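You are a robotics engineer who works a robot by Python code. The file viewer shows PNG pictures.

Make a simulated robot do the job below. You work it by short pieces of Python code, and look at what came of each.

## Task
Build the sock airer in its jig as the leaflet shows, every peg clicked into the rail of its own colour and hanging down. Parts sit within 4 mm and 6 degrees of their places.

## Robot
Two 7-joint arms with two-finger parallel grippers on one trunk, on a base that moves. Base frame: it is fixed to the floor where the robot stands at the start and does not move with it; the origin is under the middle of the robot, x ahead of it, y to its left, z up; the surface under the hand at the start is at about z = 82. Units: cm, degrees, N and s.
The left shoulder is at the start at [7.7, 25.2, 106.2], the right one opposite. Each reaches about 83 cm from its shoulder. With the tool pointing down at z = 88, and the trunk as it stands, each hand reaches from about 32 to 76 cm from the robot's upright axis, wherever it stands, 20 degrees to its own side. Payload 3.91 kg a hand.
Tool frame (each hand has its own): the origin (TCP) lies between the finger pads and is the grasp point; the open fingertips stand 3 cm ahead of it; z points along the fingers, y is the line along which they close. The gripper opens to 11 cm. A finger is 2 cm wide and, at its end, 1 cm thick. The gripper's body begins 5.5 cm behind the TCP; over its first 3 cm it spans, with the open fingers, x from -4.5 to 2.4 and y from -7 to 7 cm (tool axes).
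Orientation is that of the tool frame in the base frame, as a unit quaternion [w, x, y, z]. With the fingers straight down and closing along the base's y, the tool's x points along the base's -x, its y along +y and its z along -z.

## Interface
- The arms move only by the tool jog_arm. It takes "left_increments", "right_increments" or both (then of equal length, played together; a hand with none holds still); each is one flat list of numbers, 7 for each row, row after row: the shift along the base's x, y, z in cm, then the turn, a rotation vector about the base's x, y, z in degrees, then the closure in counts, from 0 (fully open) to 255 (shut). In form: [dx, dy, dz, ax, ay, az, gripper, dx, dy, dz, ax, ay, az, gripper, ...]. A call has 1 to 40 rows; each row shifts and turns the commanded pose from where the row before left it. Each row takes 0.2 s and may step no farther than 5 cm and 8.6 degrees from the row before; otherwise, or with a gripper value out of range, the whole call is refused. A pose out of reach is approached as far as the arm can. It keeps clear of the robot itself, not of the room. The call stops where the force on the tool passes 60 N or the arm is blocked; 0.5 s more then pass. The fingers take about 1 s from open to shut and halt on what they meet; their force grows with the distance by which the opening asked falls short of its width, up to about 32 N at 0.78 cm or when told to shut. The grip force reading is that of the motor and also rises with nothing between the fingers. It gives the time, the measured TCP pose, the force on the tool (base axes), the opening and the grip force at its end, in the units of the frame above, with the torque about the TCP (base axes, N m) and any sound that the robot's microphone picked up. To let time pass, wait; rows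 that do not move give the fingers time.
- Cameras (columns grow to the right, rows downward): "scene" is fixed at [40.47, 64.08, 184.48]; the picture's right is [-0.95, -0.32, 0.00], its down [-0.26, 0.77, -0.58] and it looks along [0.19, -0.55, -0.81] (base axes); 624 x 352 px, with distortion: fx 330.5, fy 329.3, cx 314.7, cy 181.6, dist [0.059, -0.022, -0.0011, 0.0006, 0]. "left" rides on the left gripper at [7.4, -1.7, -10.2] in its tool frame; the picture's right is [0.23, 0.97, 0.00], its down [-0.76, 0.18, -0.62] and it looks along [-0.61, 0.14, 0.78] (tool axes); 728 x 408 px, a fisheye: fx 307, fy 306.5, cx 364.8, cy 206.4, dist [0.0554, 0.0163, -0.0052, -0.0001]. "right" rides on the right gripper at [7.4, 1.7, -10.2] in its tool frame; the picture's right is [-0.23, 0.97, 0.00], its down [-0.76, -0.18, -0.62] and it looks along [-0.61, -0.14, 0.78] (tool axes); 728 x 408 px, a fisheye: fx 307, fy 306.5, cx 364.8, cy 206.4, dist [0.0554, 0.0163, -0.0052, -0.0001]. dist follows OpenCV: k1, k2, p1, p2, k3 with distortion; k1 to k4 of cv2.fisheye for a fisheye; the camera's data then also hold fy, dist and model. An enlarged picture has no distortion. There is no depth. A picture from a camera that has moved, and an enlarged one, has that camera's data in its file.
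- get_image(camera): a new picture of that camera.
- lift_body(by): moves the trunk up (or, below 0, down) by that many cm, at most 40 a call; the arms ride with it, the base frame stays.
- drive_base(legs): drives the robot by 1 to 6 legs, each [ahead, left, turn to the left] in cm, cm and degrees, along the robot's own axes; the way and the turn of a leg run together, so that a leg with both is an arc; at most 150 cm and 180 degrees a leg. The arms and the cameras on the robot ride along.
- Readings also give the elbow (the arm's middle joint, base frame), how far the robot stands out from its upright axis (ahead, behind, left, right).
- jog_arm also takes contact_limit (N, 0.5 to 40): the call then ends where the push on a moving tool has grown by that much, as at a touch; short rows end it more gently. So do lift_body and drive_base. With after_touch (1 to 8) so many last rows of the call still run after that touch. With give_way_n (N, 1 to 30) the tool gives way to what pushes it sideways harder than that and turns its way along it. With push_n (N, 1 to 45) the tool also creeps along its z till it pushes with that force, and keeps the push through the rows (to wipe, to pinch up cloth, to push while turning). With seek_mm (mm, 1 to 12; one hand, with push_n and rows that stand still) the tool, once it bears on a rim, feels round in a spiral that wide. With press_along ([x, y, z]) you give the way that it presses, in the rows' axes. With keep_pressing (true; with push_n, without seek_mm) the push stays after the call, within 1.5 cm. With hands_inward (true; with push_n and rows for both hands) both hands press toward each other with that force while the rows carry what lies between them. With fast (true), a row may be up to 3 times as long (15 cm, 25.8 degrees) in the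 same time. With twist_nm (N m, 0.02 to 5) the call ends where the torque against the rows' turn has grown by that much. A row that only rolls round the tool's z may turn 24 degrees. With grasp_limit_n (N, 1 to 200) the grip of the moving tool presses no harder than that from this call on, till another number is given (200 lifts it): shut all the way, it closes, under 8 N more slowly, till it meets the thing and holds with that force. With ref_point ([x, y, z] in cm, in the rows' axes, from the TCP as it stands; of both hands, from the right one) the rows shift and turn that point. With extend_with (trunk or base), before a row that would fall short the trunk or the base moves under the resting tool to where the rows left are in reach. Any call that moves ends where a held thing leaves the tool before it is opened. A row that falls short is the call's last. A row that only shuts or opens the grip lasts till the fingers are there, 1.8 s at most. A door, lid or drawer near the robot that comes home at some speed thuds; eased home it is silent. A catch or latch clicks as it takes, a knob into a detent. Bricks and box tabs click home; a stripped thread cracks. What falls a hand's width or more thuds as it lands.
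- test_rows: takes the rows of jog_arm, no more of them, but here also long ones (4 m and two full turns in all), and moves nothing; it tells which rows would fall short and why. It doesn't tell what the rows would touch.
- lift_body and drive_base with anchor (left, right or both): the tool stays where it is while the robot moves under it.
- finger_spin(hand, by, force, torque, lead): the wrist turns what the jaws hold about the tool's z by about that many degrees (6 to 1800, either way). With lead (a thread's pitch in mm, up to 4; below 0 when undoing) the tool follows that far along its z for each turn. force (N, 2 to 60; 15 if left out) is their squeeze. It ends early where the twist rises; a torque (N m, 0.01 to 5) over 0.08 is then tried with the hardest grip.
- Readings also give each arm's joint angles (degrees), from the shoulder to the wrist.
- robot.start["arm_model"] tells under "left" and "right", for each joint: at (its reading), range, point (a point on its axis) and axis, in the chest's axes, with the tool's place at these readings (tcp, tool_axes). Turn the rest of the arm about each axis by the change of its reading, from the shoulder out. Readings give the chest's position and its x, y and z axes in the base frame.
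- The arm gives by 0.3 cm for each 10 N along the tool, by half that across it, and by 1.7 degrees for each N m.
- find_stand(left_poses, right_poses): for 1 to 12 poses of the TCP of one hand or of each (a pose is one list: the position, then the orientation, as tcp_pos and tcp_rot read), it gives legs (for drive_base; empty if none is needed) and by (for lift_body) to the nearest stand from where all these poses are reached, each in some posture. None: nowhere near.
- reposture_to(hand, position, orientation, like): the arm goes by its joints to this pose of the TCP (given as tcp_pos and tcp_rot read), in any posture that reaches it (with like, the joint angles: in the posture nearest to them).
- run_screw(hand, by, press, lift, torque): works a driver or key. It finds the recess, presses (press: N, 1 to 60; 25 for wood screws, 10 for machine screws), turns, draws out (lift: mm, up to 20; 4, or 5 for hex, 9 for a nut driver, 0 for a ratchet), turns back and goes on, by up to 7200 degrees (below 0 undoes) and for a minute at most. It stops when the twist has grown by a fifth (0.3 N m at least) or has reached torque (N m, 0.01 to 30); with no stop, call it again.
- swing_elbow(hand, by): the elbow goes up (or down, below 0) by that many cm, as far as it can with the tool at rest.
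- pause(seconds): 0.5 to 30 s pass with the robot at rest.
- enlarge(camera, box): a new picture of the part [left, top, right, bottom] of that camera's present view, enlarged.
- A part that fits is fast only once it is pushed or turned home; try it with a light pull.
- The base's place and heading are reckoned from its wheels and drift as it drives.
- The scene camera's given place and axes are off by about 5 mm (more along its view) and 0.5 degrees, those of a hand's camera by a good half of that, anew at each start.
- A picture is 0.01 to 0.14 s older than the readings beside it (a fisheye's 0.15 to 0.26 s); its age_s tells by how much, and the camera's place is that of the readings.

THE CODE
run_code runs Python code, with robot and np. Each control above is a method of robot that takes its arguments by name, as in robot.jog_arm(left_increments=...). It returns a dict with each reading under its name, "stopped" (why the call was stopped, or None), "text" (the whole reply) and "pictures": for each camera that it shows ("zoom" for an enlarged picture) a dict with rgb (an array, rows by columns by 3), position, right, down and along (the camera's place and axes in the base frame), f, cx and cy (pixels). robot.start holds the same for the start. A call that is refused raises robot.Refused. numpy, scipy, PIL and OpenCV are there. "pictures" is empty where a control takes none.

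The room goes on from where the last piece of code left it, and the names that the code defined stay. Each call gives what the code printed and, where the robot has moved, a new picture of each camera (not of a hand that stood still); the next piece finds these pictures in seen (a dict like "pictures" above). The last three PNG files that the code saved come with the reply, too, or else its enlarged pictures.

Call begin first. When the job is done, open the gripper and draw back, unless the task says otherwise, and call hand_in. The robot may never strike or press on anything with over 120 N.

Request:
begin()

```text
The code runs in /workdir/runs/start0.
time: 0.0
left_tcp_pos: [46.6, 40.03, 123.92]
left_tcp_rot: [-0.001, 0.0, 1.0, 0.0]
left_wrist_force: [0.0, -0.1, 0.3]
left_torque: [-0.02, 0.01, 0.01]
left_opening: 11.0
left_grip_force: 0.1
left_joint angles: [11.5, 138.5, 41.5, 71.4, 131.5, -111.1, 16.2]
left_elbow: [19.08, 45.56, 129.81]
right_tcp_pos: [41.45, -11.56, 124.45]
right_tcp_rot: [0.0, 0.0, 1.0, 0.0]
right_wrist_force: [-0.7, 0.0, 0.1]
right_torque: [0.02, -0.01, 0.0]
right_opening: 10.99
right_grip_force: 0.2
right_joint angles: [166.9, 24.1, -85.3, 82.4, -49.3, 115.2, -110.5]
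right_elbow: [29.8, -36.1, 128.36]
trunk travel left (down, up): [-32.5, 18.9]
robot x, y, heading: [0.07, 0.07, -0.1]
stands out: [51.2, 31.1, 53.5, 43.0]
chest position: [6.04, 0.0, 107.25]
chest axes: [[0.8457, 0.0, -0.5337], [0.0, 1.0, 0.0], [0.5337, 0.0, 0.8457]]
at 0 s; pictures: scene, right, left
```

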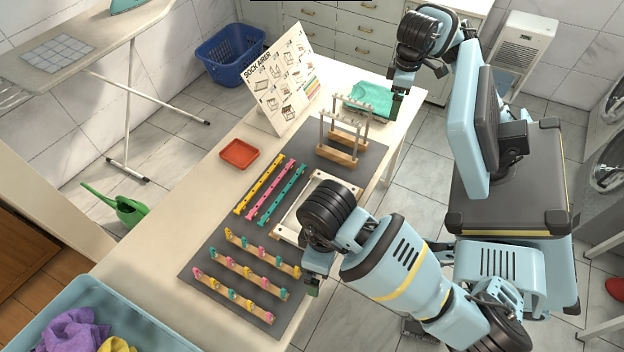

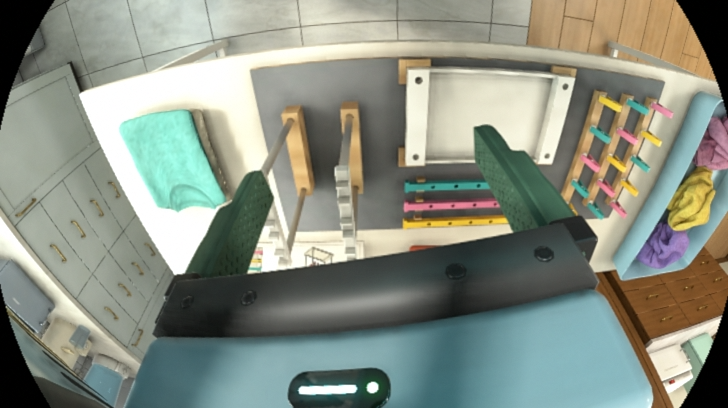

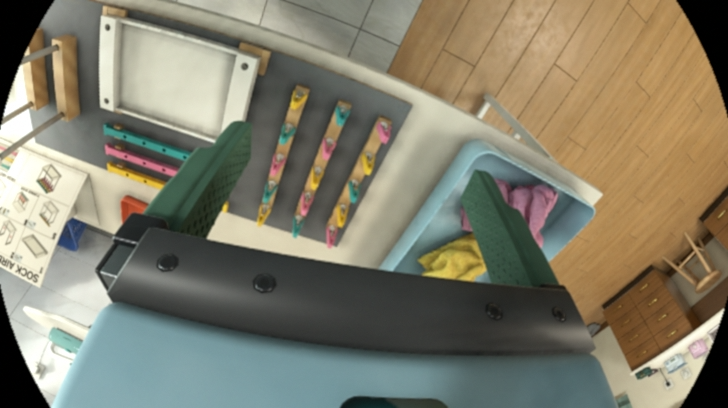

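```python
import cv2, json
from PIL import Image
print(robot.start.keys())
for k,v in robot.start['pictures'].items():
    print(k,{a:b for a,b in v.items() if a!='rgb'})
def save(rgb,name):
    Image.fromarray(np.asarray(rgb).astype(np.uint8)).save(name)
r=robot.enlarge(camera='scene',box=[230,15,340,140]); z=r['pictures']['zoom']; print(z['rgb'].shape); save(z['rgb'],'a.png')
r=robot.enlarge(camera='scene',box=[290,70,410,190]); z=r['pictures']['zoom']; save(z['rgb'],'b.png')
r=robot.enlarge(camera='scene',box=[170,140,350,340]); z=r['pictures']['zoom']; save(z['rgb'],'c.png')
print(r['text'])
print({a:b for a,b in z.items() if a!='rgb'})
```

```text
dict_keys(['stopped', 'text', 'time', 'left_tcp_pos', 'left_tcp_rot', 'left_wrist_force', 'left_torque', 'left_opening', 'left_grip_force', 'left_joint angles', 'left_elbow', 'right_tcp_pos', 'right_tcp_rot', 'right_wrist_force', 'right_torque', 'right_opening', 'right_grip_force', 'right_joint angles', 'right_elbow', 'trunk travel left (down, up)', 'robot x, y, heading', 'stands out', 'chest position', 'chest axes', 'pictures', 'arm_model'])
scene {'position': array([ 40.47,  64.08, 184.48]), 'right': array([-0.9471, -0.3211,  0.    ]), 'down': array([-0.2616,  0.7717, -0.5796]), 'along': array([ 0.1861, -0.549 , -0.8149]), 'f': 330.5, 'cx': 314.7, 'cy': 181.6, 'fy': 329.3, 'dist': array([ 0.059 , -0.022 , -0.0011,  0.0006,  0.    ]), 'model': 'radial', 'age_s': 0.113}
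right {'position': array([ 34.1 ,  -9.84, 134.7 ]), 'right': array([ 2.274e-01,  9.738e-01, -1.000e-04]), 'down': array([ 0.7619, -0.1779,  0.6228]), 'along': array([ 0.6064, -0.1418, -0.7824]), 'f': 307.0, 'cx': 364.8, 'cy': 206.4, 'fy': 306.5, 'dist': array([ 0.0554,  0.0163, -0.0052, -0.0001]), 'model': 'fisheye', 'age_s': 0.167}
left {'position': array([ 39.23,  38.39, 134.14]), 'right': array([-2.273e-01,  9.738e-01, -8.000e-04]), 'down': array([0.7601, 0.1779, 0.625 ]), 'along': array([ 0.6088,  0.1415, -0.7806]), 'f': 307.0, 'cx': 364.8, 'cy': 206.4, 'fy': 306.5, 'dist': array([ 0.0554,  0.0163, -0.0052, -0.0001]), 'model': 'fisheye', 'age_s': 0.238}
(350, 624, 3)
1.76 times; it has an f, cx and cy of its own
{'position': array([ 40.47,  64.08, 184.48]), 'right': array([-0.9471, -0.3211,  0.    ]), 'down': array([-0.2616,  0.7717, -0.5796]), 'along': array([ 0.1861, -0.549 , -0.8149]), 'f': 582.1, 'cx': 407.0, 'cy': 73.2, 'age_s': 0.113}
at 0 s; pictures: a.png, b.png, c.png
```

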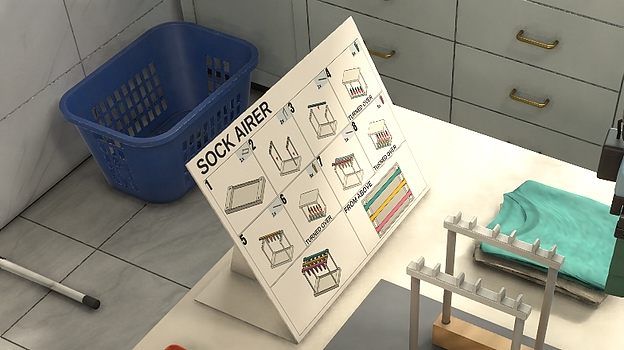

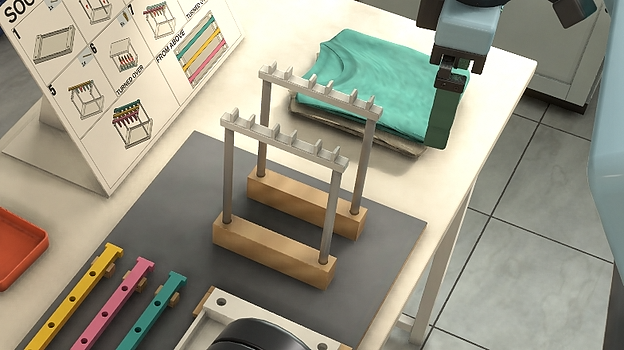

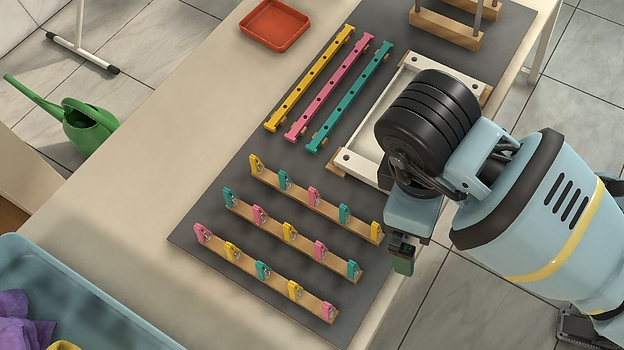

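```python
r=robot.enlarge(camera='scene',box=[240,30,310,85]); z=r['pictures']['zoom']; print(z['rgb'].shape,r['text']); save(z['rgb'],'a.png')
r=robot.enlarge(camera='scene',box=[255,70,330,125]); z=r['pictures']['zoom']; save(z['rgb'],'b.png')
r=robot.enlarge(camera='scene',box=[255,30,330,90]); z=r['pictures']['zoom']; save(z['rgb'],'c.png')
print(json.dumps(robot.start['arm_model'],default=lambda x:np.asarray(x).tolist()))
```

```text
(350, 624, 3) 6.48 times; it has an f, cx and cy of its own
{"left": {"at": [11.47, 138.54, 41.53, 71.43, 131.5, -111.11, 16.21], "range": [[-66.0, 170.0], [-23.0, 147.0], [-147.0, 147.0], [2.0, 144.0], [-164.0, 164.0], [-115.0, 115.0], [-172.0, 172.0]], "point": [[2.0, 18.2, 0.0], [2.0, 25.2, 0.0], [0.51, 31.81, 7.33], [-1.02, 45.74, 26.18], [3.49, 45.54, 35.41], [15.3, 40.11, 51.76], [18.24, 40.11, 47.11]], "axis": [[0.0, -1.0, 0.0], [0.98, 0.0, 0.1989], [0.149, -0.6621, -0.7344], [0.7484, 0.561, -0.3539], [-0.5652, 0.2602, -0.7829], [-0.236, -0.9603, -0.1488], [-0.5339, 0.0002, 0.8456]], "slides": [false, false, false, false, false, false, false], "tcp": [25.44, 40.11, 35.7], "tool_axes": [[-0.8456, -0.0002, -0.5339], [0.0, 1.0, -0.0003], [0.5339, -0.0002, -0.8456]]}, "right": {"at": [166.91, 24.08, -85.35, 82.36, -49.31, 115.16, -110.48], "range": [[-66.0, 170.0], [-23.0, 147.0], [-147.0, 147.0], [2.0, 144.0], [-164.0, 164.0], [-115.0, 115.0], [-172.0, 172.0]], "point": [[2.0, -18.2, 0.0], [2.0, -25.2, 0.0], [4.06, -29.27, 8.88], [8.92, -36.05, 30.84], [9.93, -29.3, 38.52], [10.77, -11.59, 49.57], [13.71, -11.59, 44.92]], "axis": [[0.0, -1.0, 0.0], [0.974, 0.0, -0.2265], [0.2067, -0.4081, 0.8892], [-0.9783, -0.074, 0.1935], [0.0405, 0.8476, 0.5291], [-0.7918, 0.3502, -0.5004], [0.5343, 0.0005, -0.8453]], "slides": [false, false, false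, false, false, false, false], "tcp": [20.93, -11.58, 33.51], "tool_axes": [[-0.8453, 0.0002, -0.5343], [0.0, 1.0, 0.0005], [0.5343, 0.0005, -0.8453]]}}
at 0 s; pictures: a.png, b.png, c.png
```

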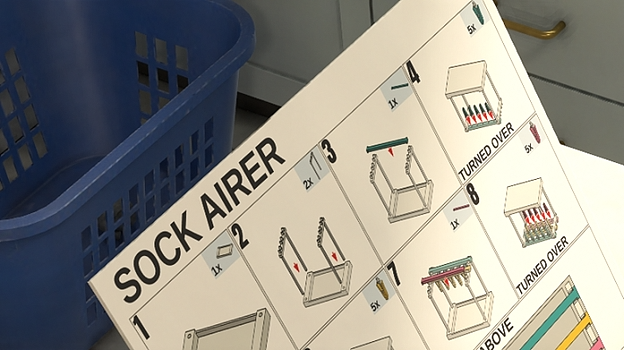

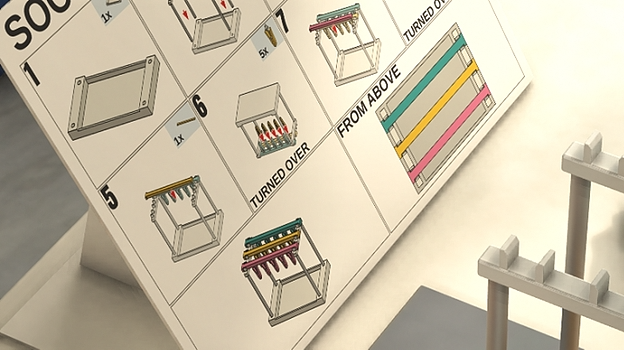

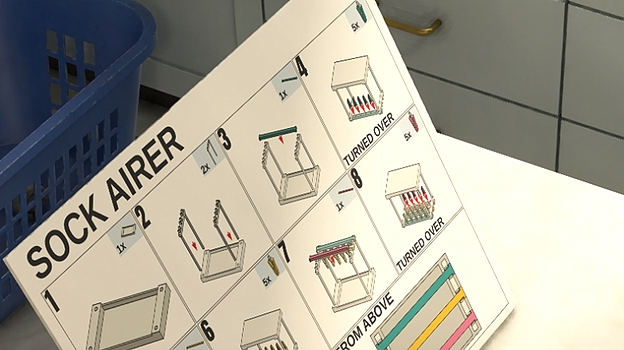

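```python
from scipy.spatial.transform import Rotation as Rot, Slerp
np.set_printoptions(precision=2,suppress=True,linewidth=160)
def q2R(q): 
    return Rot.from_quat([q[1],q[2],q[3],q[0]]).as_matrix()
def R2q(R):
    q=Rot.from_matrix(R).as_quat(); return [q[3],q[0],q[1],q[2]]
def ray(pic,u,v):
    f=pic['f']; fy=pic.get('fy',f)
    K=np.array([[f,0,pic['cx']],[0,fy,pic['cy']],[0,0,1.]])
    p=np.array([[[u,v]]],float)
    m=pic.get('model')
    if m=='fisheye': n=cv2.fisheye.undistortPoints(p,K,np.array(pic['dist']))[0,0]
    elif m=='radial': n=cv2.undistortPoints(p,K,np.array(pic['dist']))[0,0]
    else: n=np.array([(u-pic['cx'])/f,(v-pic['cy'])/fy])
    d=n[0]*np.array(pic['right'])+n[1]*np.array(pic['down'])+np.array(pic['along'])
    return np.array(pic['position'],float),d/np.linalg.norm(d)
def onz(pic,u,v,z):
    o,d=ray(pic,u,v); return o+d*(z-o[2])/d[2]
def proj(pic,P):
    P=np.atleast_2d(np.array(P,float))-np.array(pic['position'])
    C=np.stack([P@np.array(pic['right']),P@np.array(pic['down']),P@np.array(pic['along'])],1)
    f=pic['f']; fy=pic.get('fy',f)
    K=np.array([[f,0,pic['cx']],[0,fy,pic['cy']],[0,0,1.]])
    m=pic.get('model')
    if m=='fisheye':
        r=np.hypot(C[:,0],C[:,1]); th=np.arctan2(r,C[:,2]); k=pic['dist']
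        td=th*(1+k[0]*th**2+k[1]*th**4+k[2]*th**6+k[3]*th**8)
        return np.stack([f*td*C[:,0]/r+pic['cx'],fy*td*C[:,1]/r+pic['cy']],1)
    if m=='radial':
        return cv2.projectPoints(C.reshape(-1,1,3),np.zeros(3),np.zeros(3),K,np.array(pic['dist']))[0].reshape(-1,2)
    return np.stack([f*C[:,0]/C[:,2]+pic['cx'],fy*C[:,1]/C[:,2]+pic['cy']],1)
def tri(obs):
    A=np.zeros((3,3));b=np.zeros(3);rs=[]
    for pic,u,v in obs:
        o,d=ray(pic,u,v); M=np.eye(3)-np.outer(d,d); A+=M;b+=M@o; rs.append((o,M))
    P=np.linalg.solve(A,b)
    return P,[round(float(np.linalg.norm(M@(P-o))),2) for o,M in rs]
S0=robot.start['pictures']
sc=S0['scene']
for n,(u,v) in dict(leafBL=(281,138),leafBR=(323,92),tray=(239,153),endA1=(316,153),endA2=(355,168),endB1=(329,137),endB2=(366,150),mat1=(311,116),mat2=(389,147),mat3=(177,276),y1=(237,212),y2=(281,155),t1=(261,225),t2=(303,165),base1=(273,233),base2=(317,170),peg1=(229,240),peg2=(297,277),peg3=(197,277),peg4=(270,322)).items():
    print(n,onz(sc,u,v,82.5))
print(tri([(S0['right'],418,80),(S0['left'],109,27)]),tri([(S0['right'],416,157),(S0['left'],107,102)]),tri([(S0['right'],564,86),(S0['left'],245,66)]))
```

```text
leafBL [ 84.27 -21.32  82.5 ]
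leafBR [ 76.63 -54.62  82.5 ]
tray [97.14 -8.25 82.5 ]
endA1 [ 67.82 -18.25  82.5 ]
endA2 [ 50.98 -15.84  82.5 ]
endB1 [ 65.47 -28.3   82.5 ]
endB2 [ 49.13 -26.24  82.5 ]
mat1 [ 76.71 -37.74  82.5 ]
mat2 [ 40.66 -30.78  82.5 ]
mat3 [92.74 43.46 82.5 ]
y1 [85.57 16.79 82.5 ]
y2 [ 80.79 -12.73  82.5 ]
t1 [75.4  18.83 82.5 ]
t2 [ 70.69 -10.75  82.5 ]
base1 [70.28 20.34 82.5 ]
base2 [ 64.69 -10.16  82.5 ]
peg1 [83.2  27.41 82.5 ]
peg2 [57.2  31.98 82.5 ]
peg3 [86.72 41.81 82.5 ]
peg4 [59.96 46.77 82.5 ]
(array([48.7 , -4.51, 85.64]), [0.08, 0.08]) (array([62.9 , -6.97, 85.96]), [0.11, 0.11]) (array([53.54, 21.91, 85.46]), [0.1, 0.1])
at 0 s; pictures: none, as the robot has not moved
```

```python
st=dict(robot.start)
GR={'left':0,'right':0}
def upd(r):
    global st
    for k,v in r.items():
        if k not in('pictures',): st[k]=v
    return r
def P(h): return np.array(st[h+'_tcp_pos'],float)
def RR(h): return q2R(st[h+'_tcp_rot'])
def Rz(a): return Rot.from_euler('z',a,degrees=True).as_matrix()
def Ry(a): return Rot.from_euler('y',a,degrees=True).as_matrix()
def Rx(a): return Rot.from_euler('x',a,degrees=True).as_matrix()
DOWN=np.diag([-1.,1,-1])
def rows_to(p0,R0,p1,R1,g,step=4.0,astep=7.5,nmin=1):
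    dp=np.array(p1,float)-p0; rv=Rot.from_matrix(R1@R0.T).as_rotvec(degrees=True)
    n=max(nmin,int(np.ceil(np.linalg.norm(dp)/step)),int(np.ceil(np.linalg.norm(rv)/astep)))
    return [list(dp/n)+list(rv/n)+[g] for _ in range(n)]
def flat(rows): return [float(x) for r in rows for x in r]
def status(h,r=None):
    s=f"{h} t={st['time']:.1f} p={P(h)} z={RR(h)[:,2]} y={RR(h)[:,1]} F={np.array(st[h+'_wrist_force'])} T={np.array(st[h+'_torque'])} op={st[h+'_opening']} gf={st[h+'_grip_force']}"
    if r is not None:
        if r.get('stopped'): s+=' STOP:'+str(r['stopped'])
        for k in r:
            if 'sound' in k or 'heard' in k: s+=f' {k}={r[k]}'
    print(s)
def jog(h,rows,quiet=False,**kw):
    r=None
    for i in range(0,len(rows),40):
        r=upd(robot.jog_arm(**{h+'_increments':flat(rows[i:i+40])},**kw))
        if r['stopped']: break
    GR[h]=rows[-1][6]
    if not quiet or r['stopped']: status(h,r)
    return r
def path_rows(h,wps,g=None,step=4.0,astep=7.5):
    g=GR[h] if g is None else g
    p,R=P(h),RR(h); rows=[]
    for w in wps:
        p1=p if w[0] is None else np.array(w[0],float); R1=R if w[1] is None else w[1]
        rows+=rows_to(p,R,p1,R1,g,step,astep); p,R=p1,R1
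    return rows
def move(h,p=None,R=None,g=None,step=4.0,astep=7.5,**kw):
    return jog(h,path_rows(h,[(p,R)],g,step,astep),**kw)
def path(h,wps,g=None,step=4.0,astep=7.5,**kw):
    return jog(h,path_rows(h,wps,g,step,astep),**kw)
def test(h,wps):
    p,R=P(h),RR(h); rows=[]
    for w in wps:
        p1=p if w[0] is None else np.array(w[0],float); R1=R if w[1] is None else w[1]
        rows+=rows_to(p,R,p1,R1,GR[h],step=400,astep=170); p,R=p1,R1
    r=robot.test_rows(**{h+'_increments':flat(rows)}); print(r['text']); return r
def grip(h,g,**kw):
    return jog(h,[[0,0,0,0,0,0,g]],**kw)
def img(c):
    return robot.get_image(camera=c)['pictures'][c]
def zoom(c,box,name=None):
    z=robot.enlarge(camera=c,box=[int(round(b)) for b in box])['pictures']['zoom']
    if name: save(z['rgb'],name)
    return z
def zoomat(c,pic,Pt,w,name=None):
    u,v=proj(pic,Pt)[0]; H,W=pic['rgb'].shape[:2]; h=w*H/W
    u=np.clip(u,w/2,W-w/2); v=np.clip(v,h/2,H-h/2)
    return zoom(c,[u-w/2,v-h/2,u+w/2,v+h/2],name)
R1=Rz(-25)@Ry(-45)@DOWN
print(R1)
test('right',[([60,-25,118],R1)])
```

```text
[[-0.64  0.42  0.64]
 [ 0.3   0.91 -0.3 ]
 [-0.71  0.   -0.71]]
every row is in reach
at 0 s; pictures: scene
```

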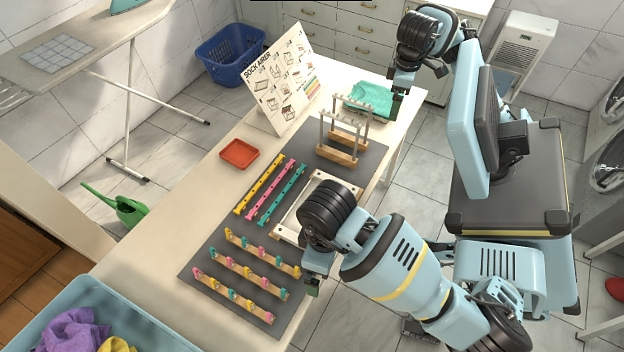

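```python
R1=Rz(-15)@Ry(-35)@DOWN
r=move('right',[64,-33,116],R1)
print(r['text'])
```

```text
right t=2.3 p=[ 64.09 -33.12 116.24] z=[ 0.55 -0.15 -0.82] y=[0.26 0.97 0.  ] F=[0.3 0.  0.1] T=[-0.02  0.01 -0.01] op=10.99 gf=0.0
time: 2.3
left_tcp_pos: [46.59, 40.02, 123.92]
left_tcp_rot: [-0.001, 0.0, 1.0, 0.0]
left_wrist_force: [0.3, -0.9, -0.2]
left_torque: [-0.01, 0.01, -0.03]
left_opening: 11.0
left_grip_force: 0.1
left_joint angles: [11.4, 138.5, 41.5, 71.6, 131.5, -111.0, 16.3]
left_elbow: [18.88, 45.61, 129.84]
right_tcp_pos: [64.09, -33.12, 116.24]
right_tcp_rot: [0.298, 0.124, 0.946, -0.038]
right_wrist_force: [0.3, 0.0, 0.1]
right_torque: [-0.02, 0.01, -0.01]
right_opening: 10.99
right_grip_force: 0.0
right_joint angles: [153.7, 43.8, -93.8, 80.3, -97.6, 89.3, -130.6]
right_elbow: [30.07, -46.3, 120.1]
right joints allow a turn about the tool's z of: [300.0, -40.0]
trunk travel left (down, up): [-32.5, 18.9]
robot x, y, heading: [0.07, 0.07, -0.1]
stands out: [68.1, 31.1, 53.6, 53.0]
chest position: [5.96, -0.08, 107.39]
chest axes: [[0.8463, 0.0, -0.5327], [0.0, 1.0, 0.0], [0.5327, 0.0, 0.8463]]
at 2 s; pictures: scene, right
```

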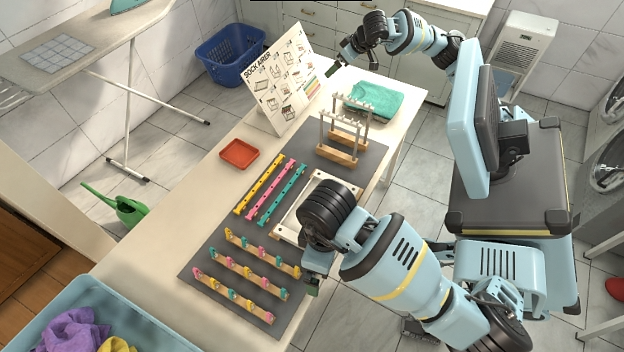

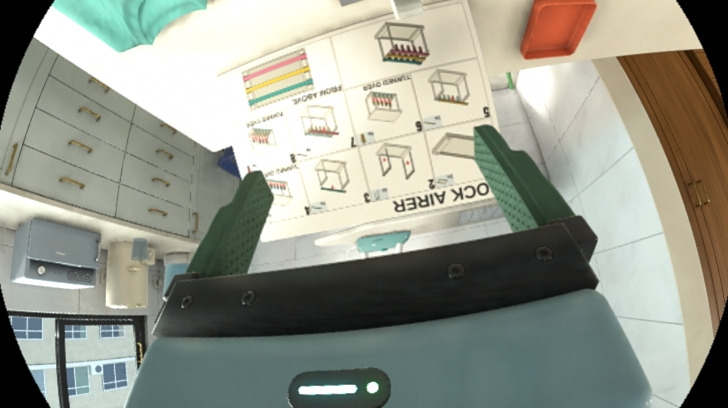

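```python
def zs(c,box,name,rot=True,scale=1.5):
    z=zoom(c,box); a=z['rgb']
    if rot: a=a[::-1,::-1]
    a=cv2.resize(np.ascontiguousarray(a),None,fx=scale,fy=scale,interpolation=cv2.INTER_CUBIC)
    save(a,name); return z
zs('right',[340,10,500,130],'a.png')
zs('right',[225,40,365,150],'b.png')
zs('right',[255,120,445,220],'c.png')
```

```text
at 2 s; pictures: a.png, b.png, c.png
```

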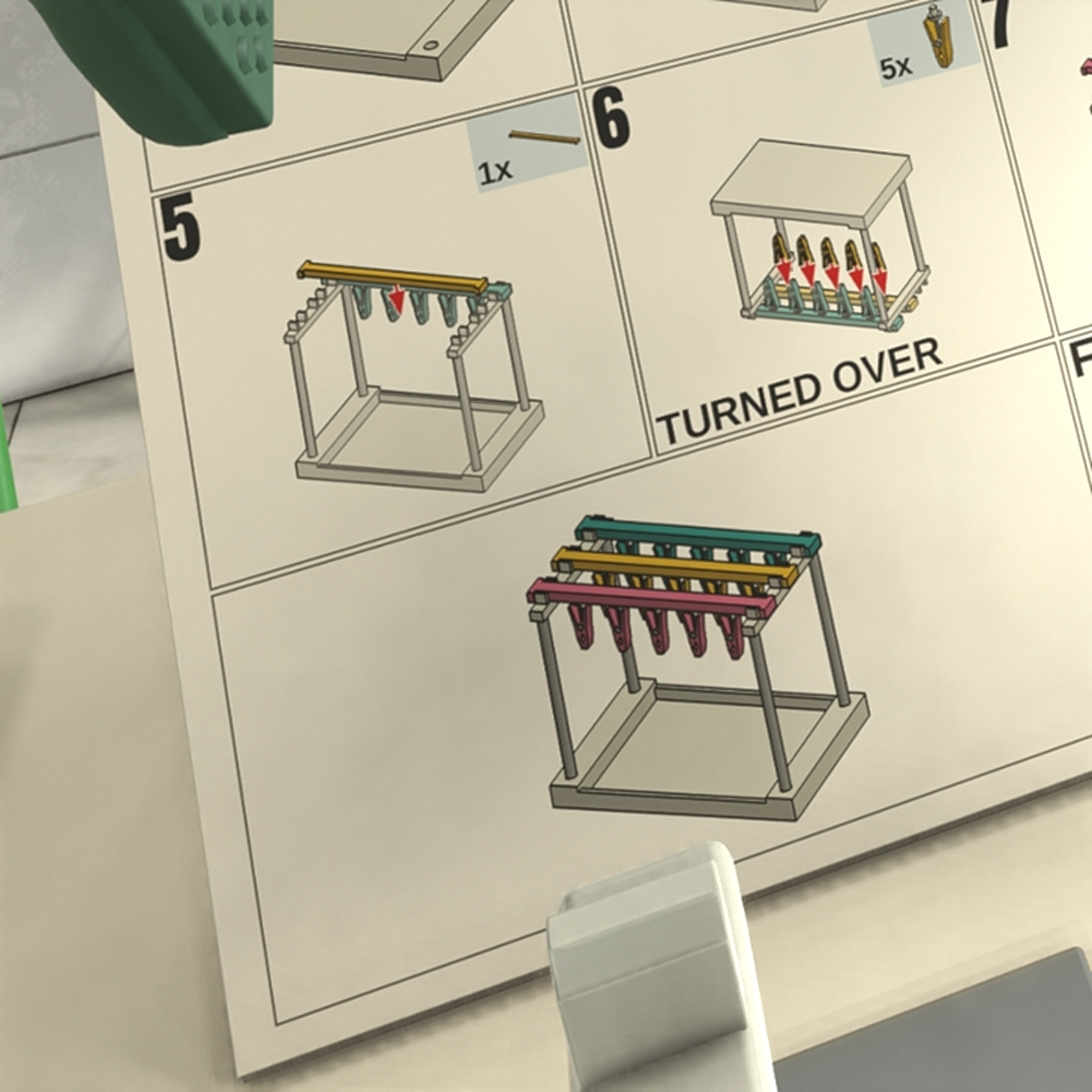

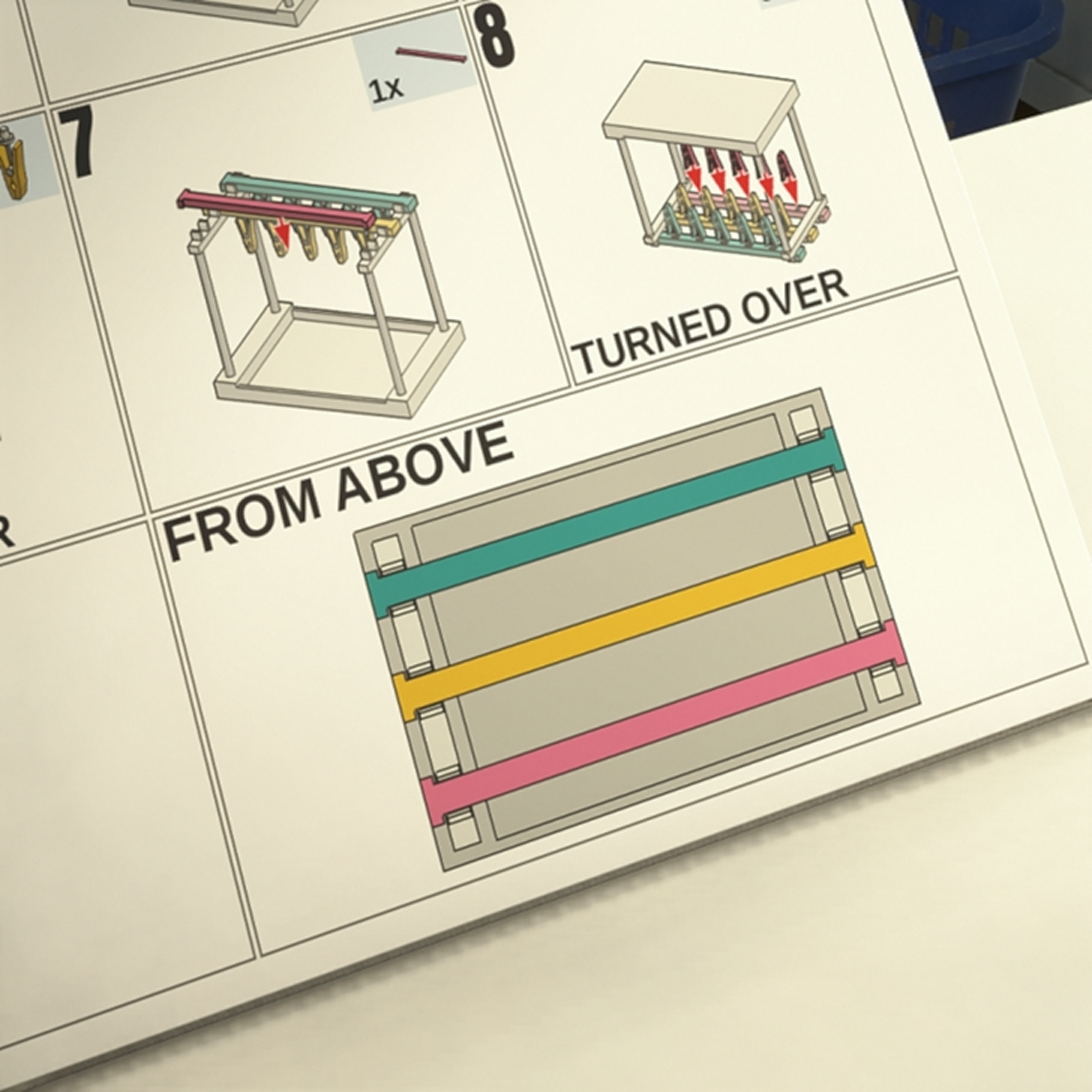

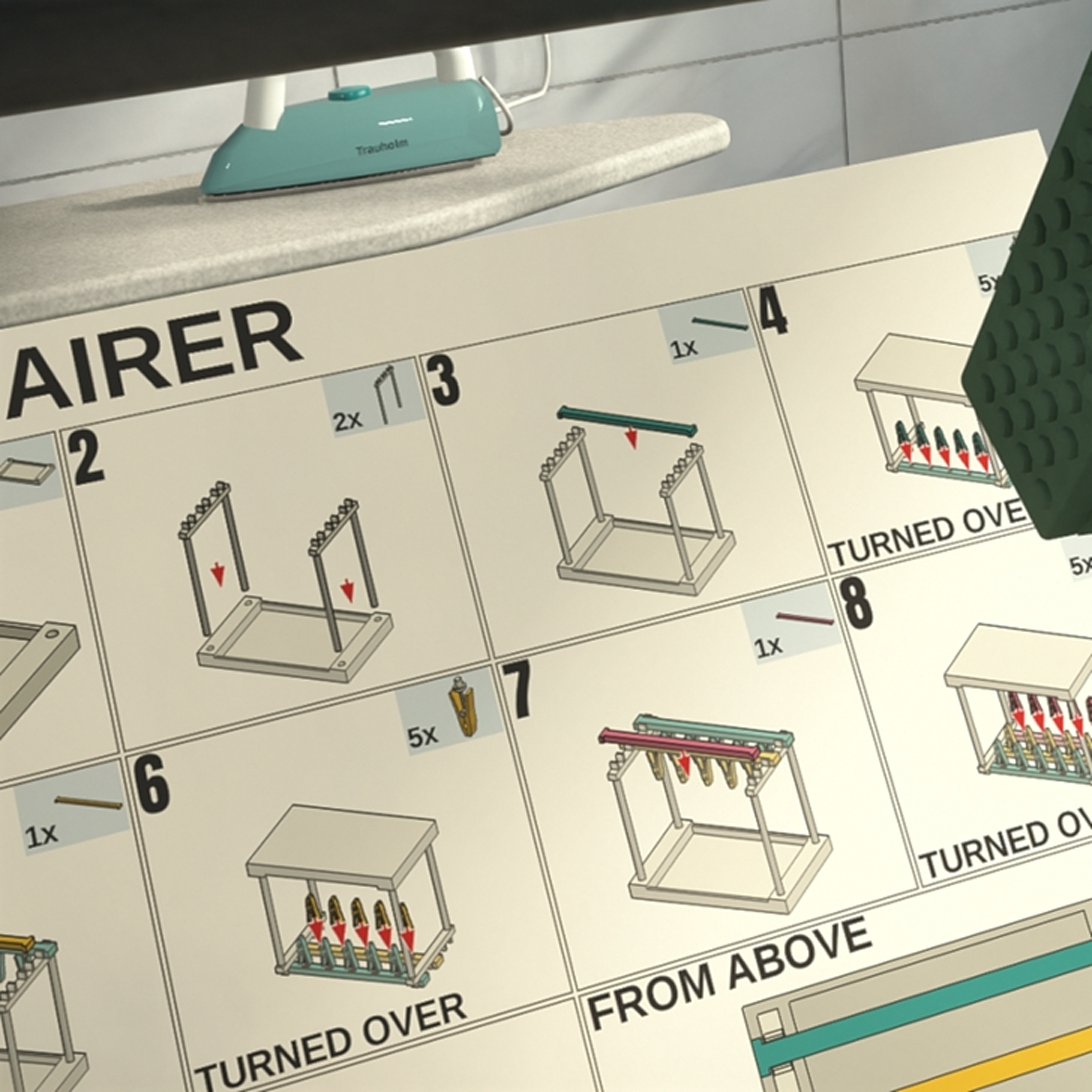

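```python
zs('right',[372,18,432,72],'a.png')
zs('right',[297,100,343,142],'b.png')
zs('right',[360,82,405,126],'c.png')
```

```text
at 2 s; pictures: a.png, b.png, c.png
```

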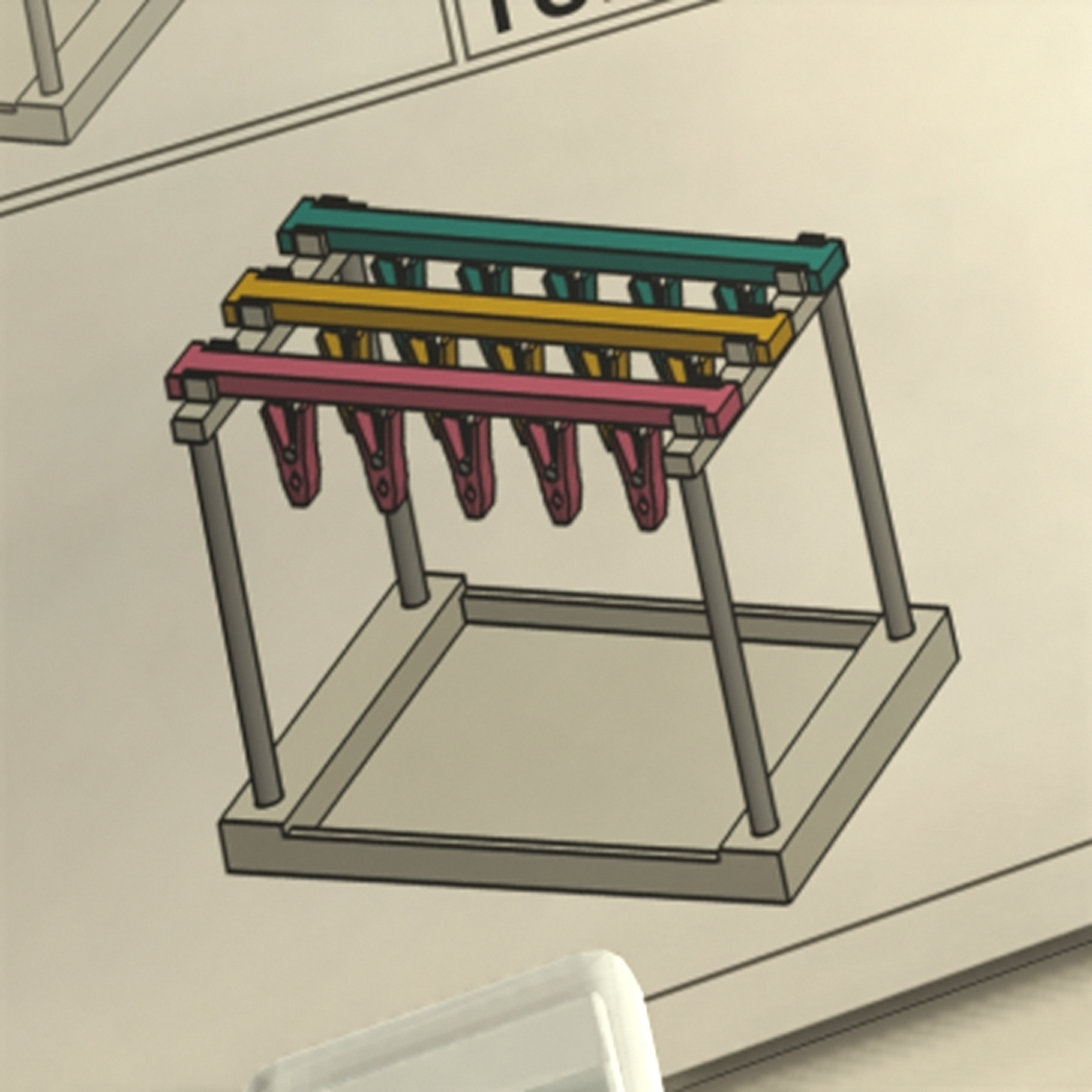

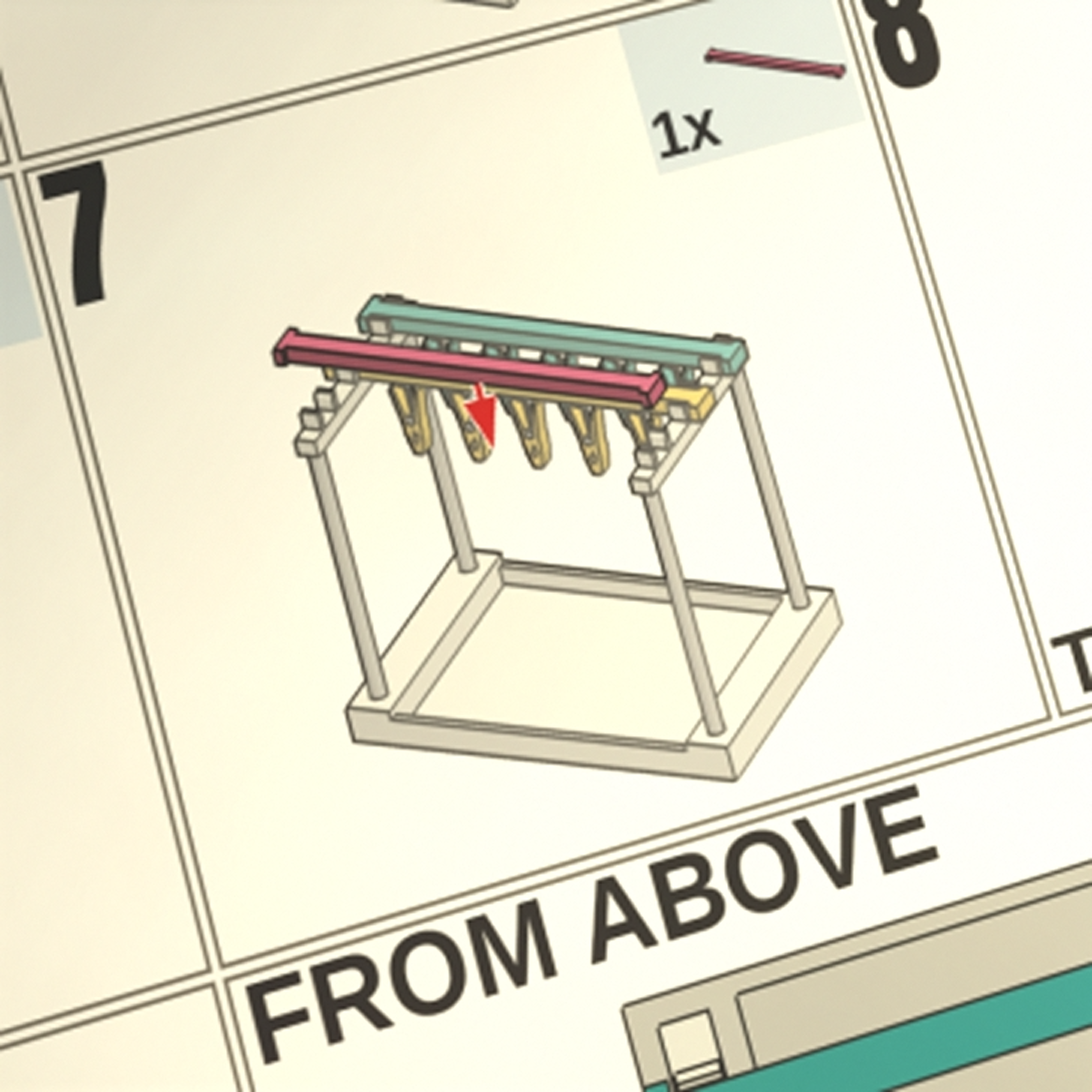

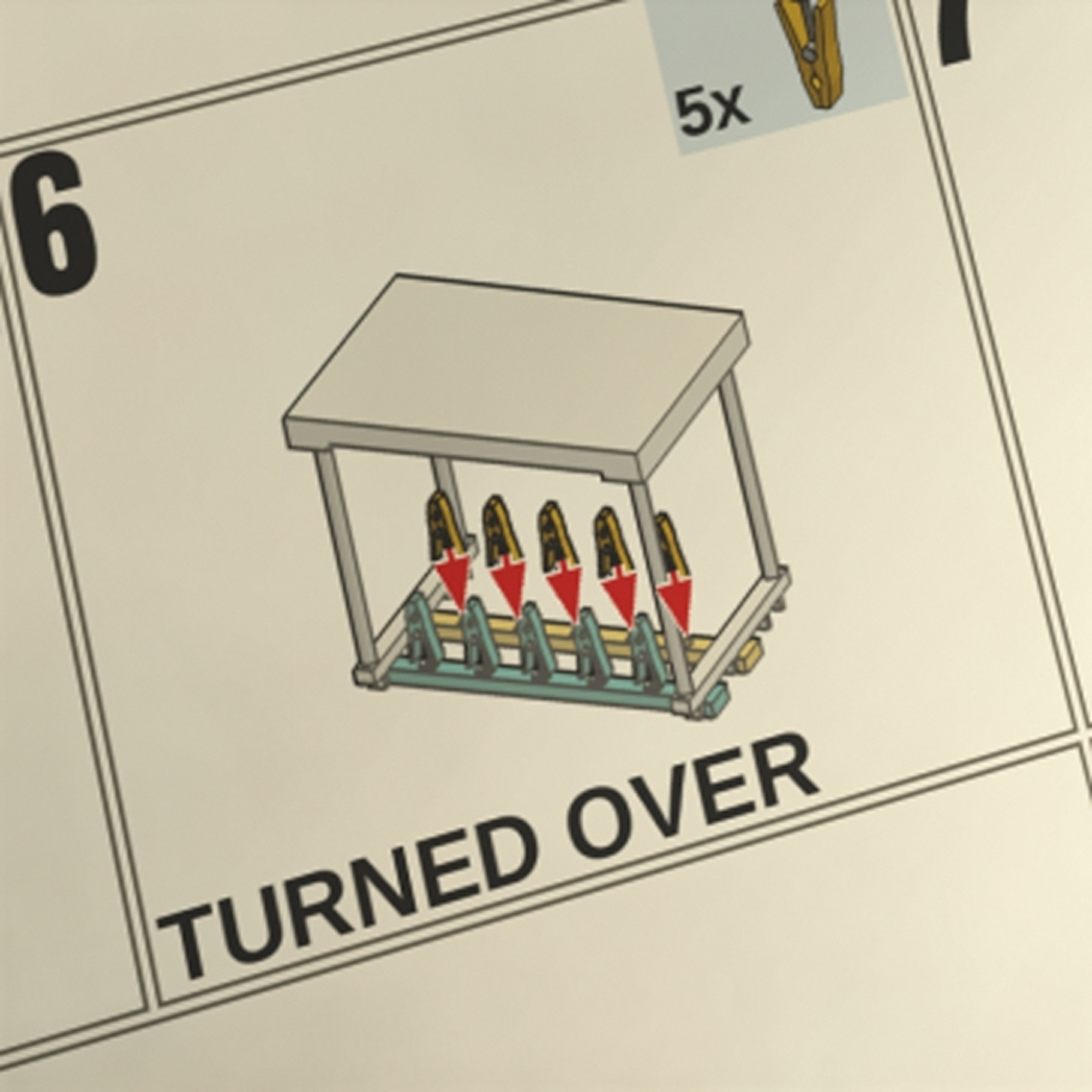

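```python
YAW=-10.2
RW=Rz(YAW)
RD=RW@DOWN
OBS={}
OBS['leaf']=img('right')
r=move('right',[56,-22,114],RD)
r=move('left',[64,36,99],RD)
OBS['r1']=img('right'); OBS['l1']=img('left')
zs('left',[230,10,500,200],'a.png',scale=1.3)
zs('right',[230,10,500,230],'b.png',scale=1.3)
```

```text
right t=3.8 p=[ 56.17 -21.84 113.82] z=[-0. -0. -1.] y=[ 0.18  0.98 -0.  ] F=[-0.3  0.5 -0.5] T=[ 0.01 -0.01  0.  ] op=10.99 gf=0.0
left t=5.9 p=[64.   36.06 98.71] z=[ 0.  0. -1.] y=[0.17 0.99 0.  ] F=[-0.6  0.2 -0.4] T=[-0.01  0.01  0.  ] op=11.0 gf=0.0
at 6 s; pictures: scene, right, left, a.png, b.png
```

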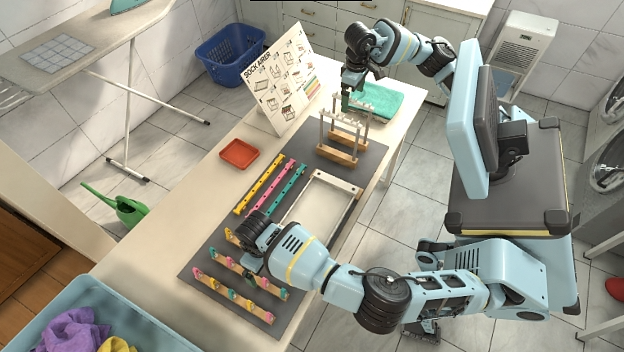

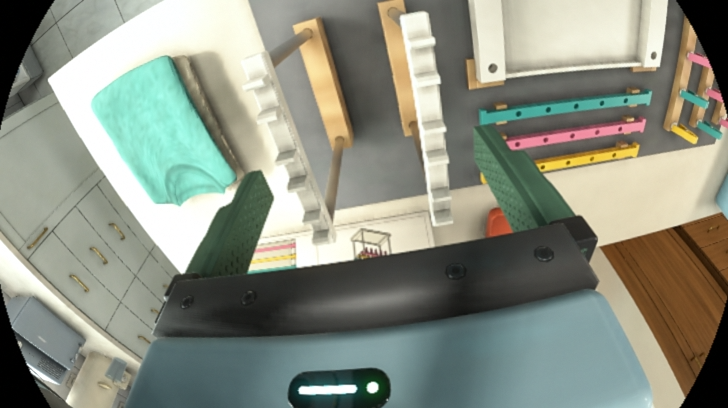

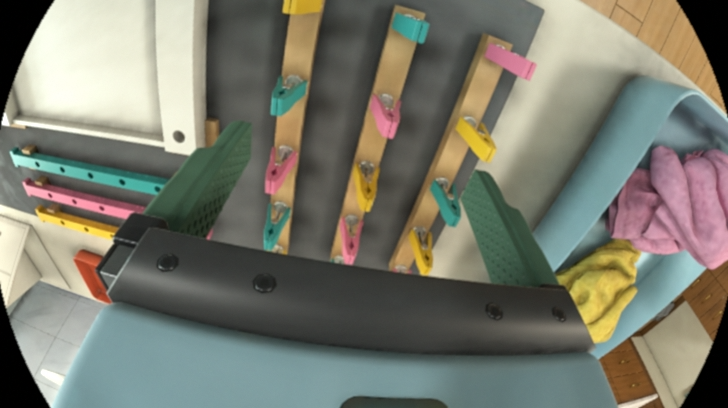

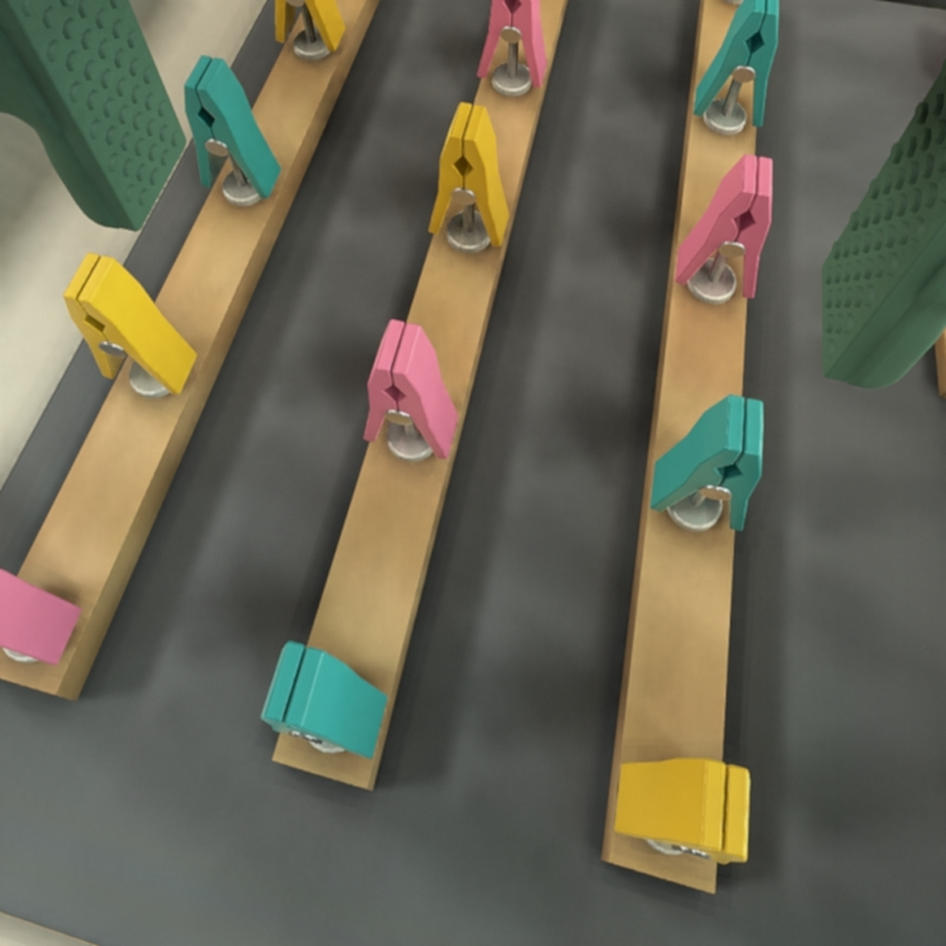

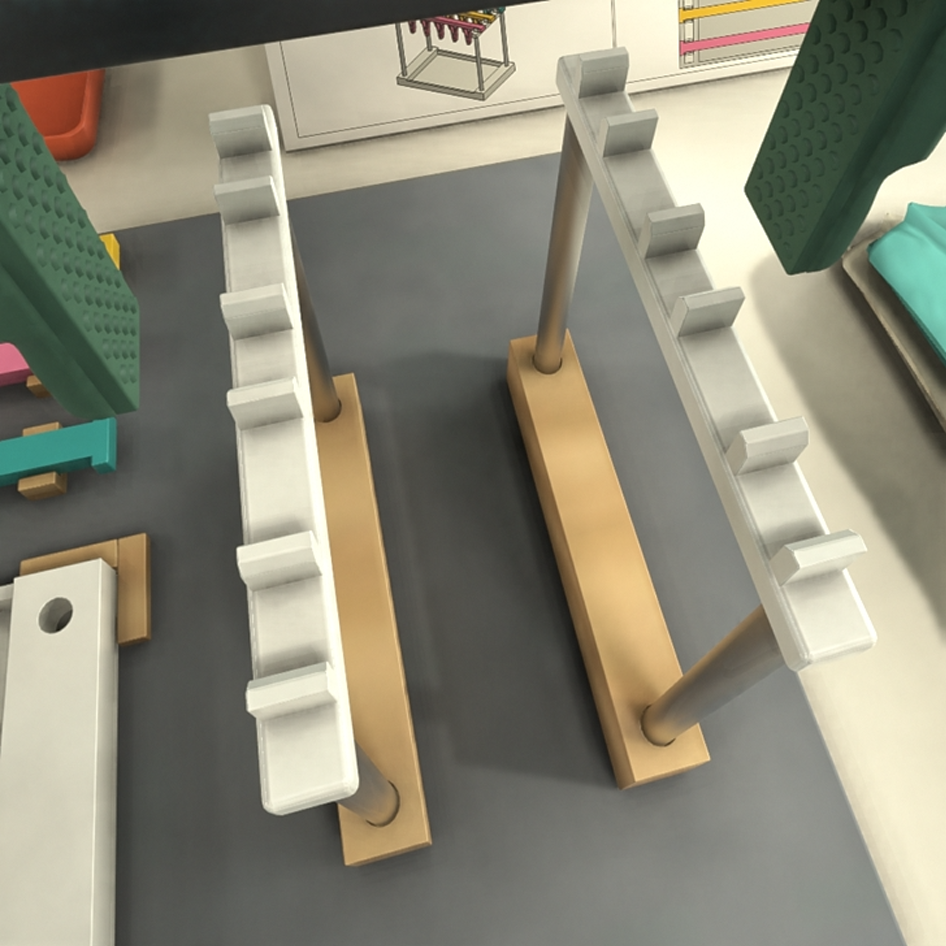

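```python
def shot(h,box=None,name=None,rot=True,scale=1.3):
    if box is None: z=img(h)
    else: z=zoom(h,box)
    z=dict(z); z['hand']=h; z['tp']=P(h); z['tR']=RR(h)
    if name:
        a=z['rgb']
        if rot: a=a[::-1,::-1]
        save(cv2.resize(np.ascontiguousarray(a),None,fx=scale,fy=scale,interpolation=cv2.INTER_CUBIC),name)
    return z
r=move('right',[50,-30,116],RD)
r=move('left',[72,6,100],RD)
z1=shot('left',[200,10,540,220],'a.png')
z2=shot('left',[250,60,370,180],'b.png')
print({a:b for a,b in z1.items() if a!='rgb'})
```

```text
right t=7.0 p=[ 50.05 -30.12 116.05] z=[ 0.    0.01 -1.  ] y=[0.18 0.98 0.01] F=[ 0.3 -0.3 -0.7] T=[ 0.    0.01 -0.03] op=10.99 gf=0.1
left t=8.3 p=[65.2  30.76 98.98] z=[ 0. -0. -1.] y=[ 0.18  0.98 -0.  ] F=[-0.1  1.4 -0.3] T=[-0.03 -0.02  0.01] op=11.0 gf=0.1
{'position': array([ 57.53,  30.52, 109.37]), 'right': array([-0.05,  1.  , -0.  ]), 'down': array([0.78, 0.04, 0.62]), 'along': array([ 0.62,  0.03, -0.78]), 'f': 527.0, 'cx': 350.5, 'cy': 562.9, 'age_s': 0.242, 'hand': 'left', 'tp': array([65.2 , 30.76, 98.98]), 'tR': array([[-0.98,  0.18,  0.  ],
       [ 0.18,  0.98, -0.  ],
       [-0.  , -0.  , -1.  ]])}
at 8 s; pictures: scene, right, left, a.png, b.png
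```

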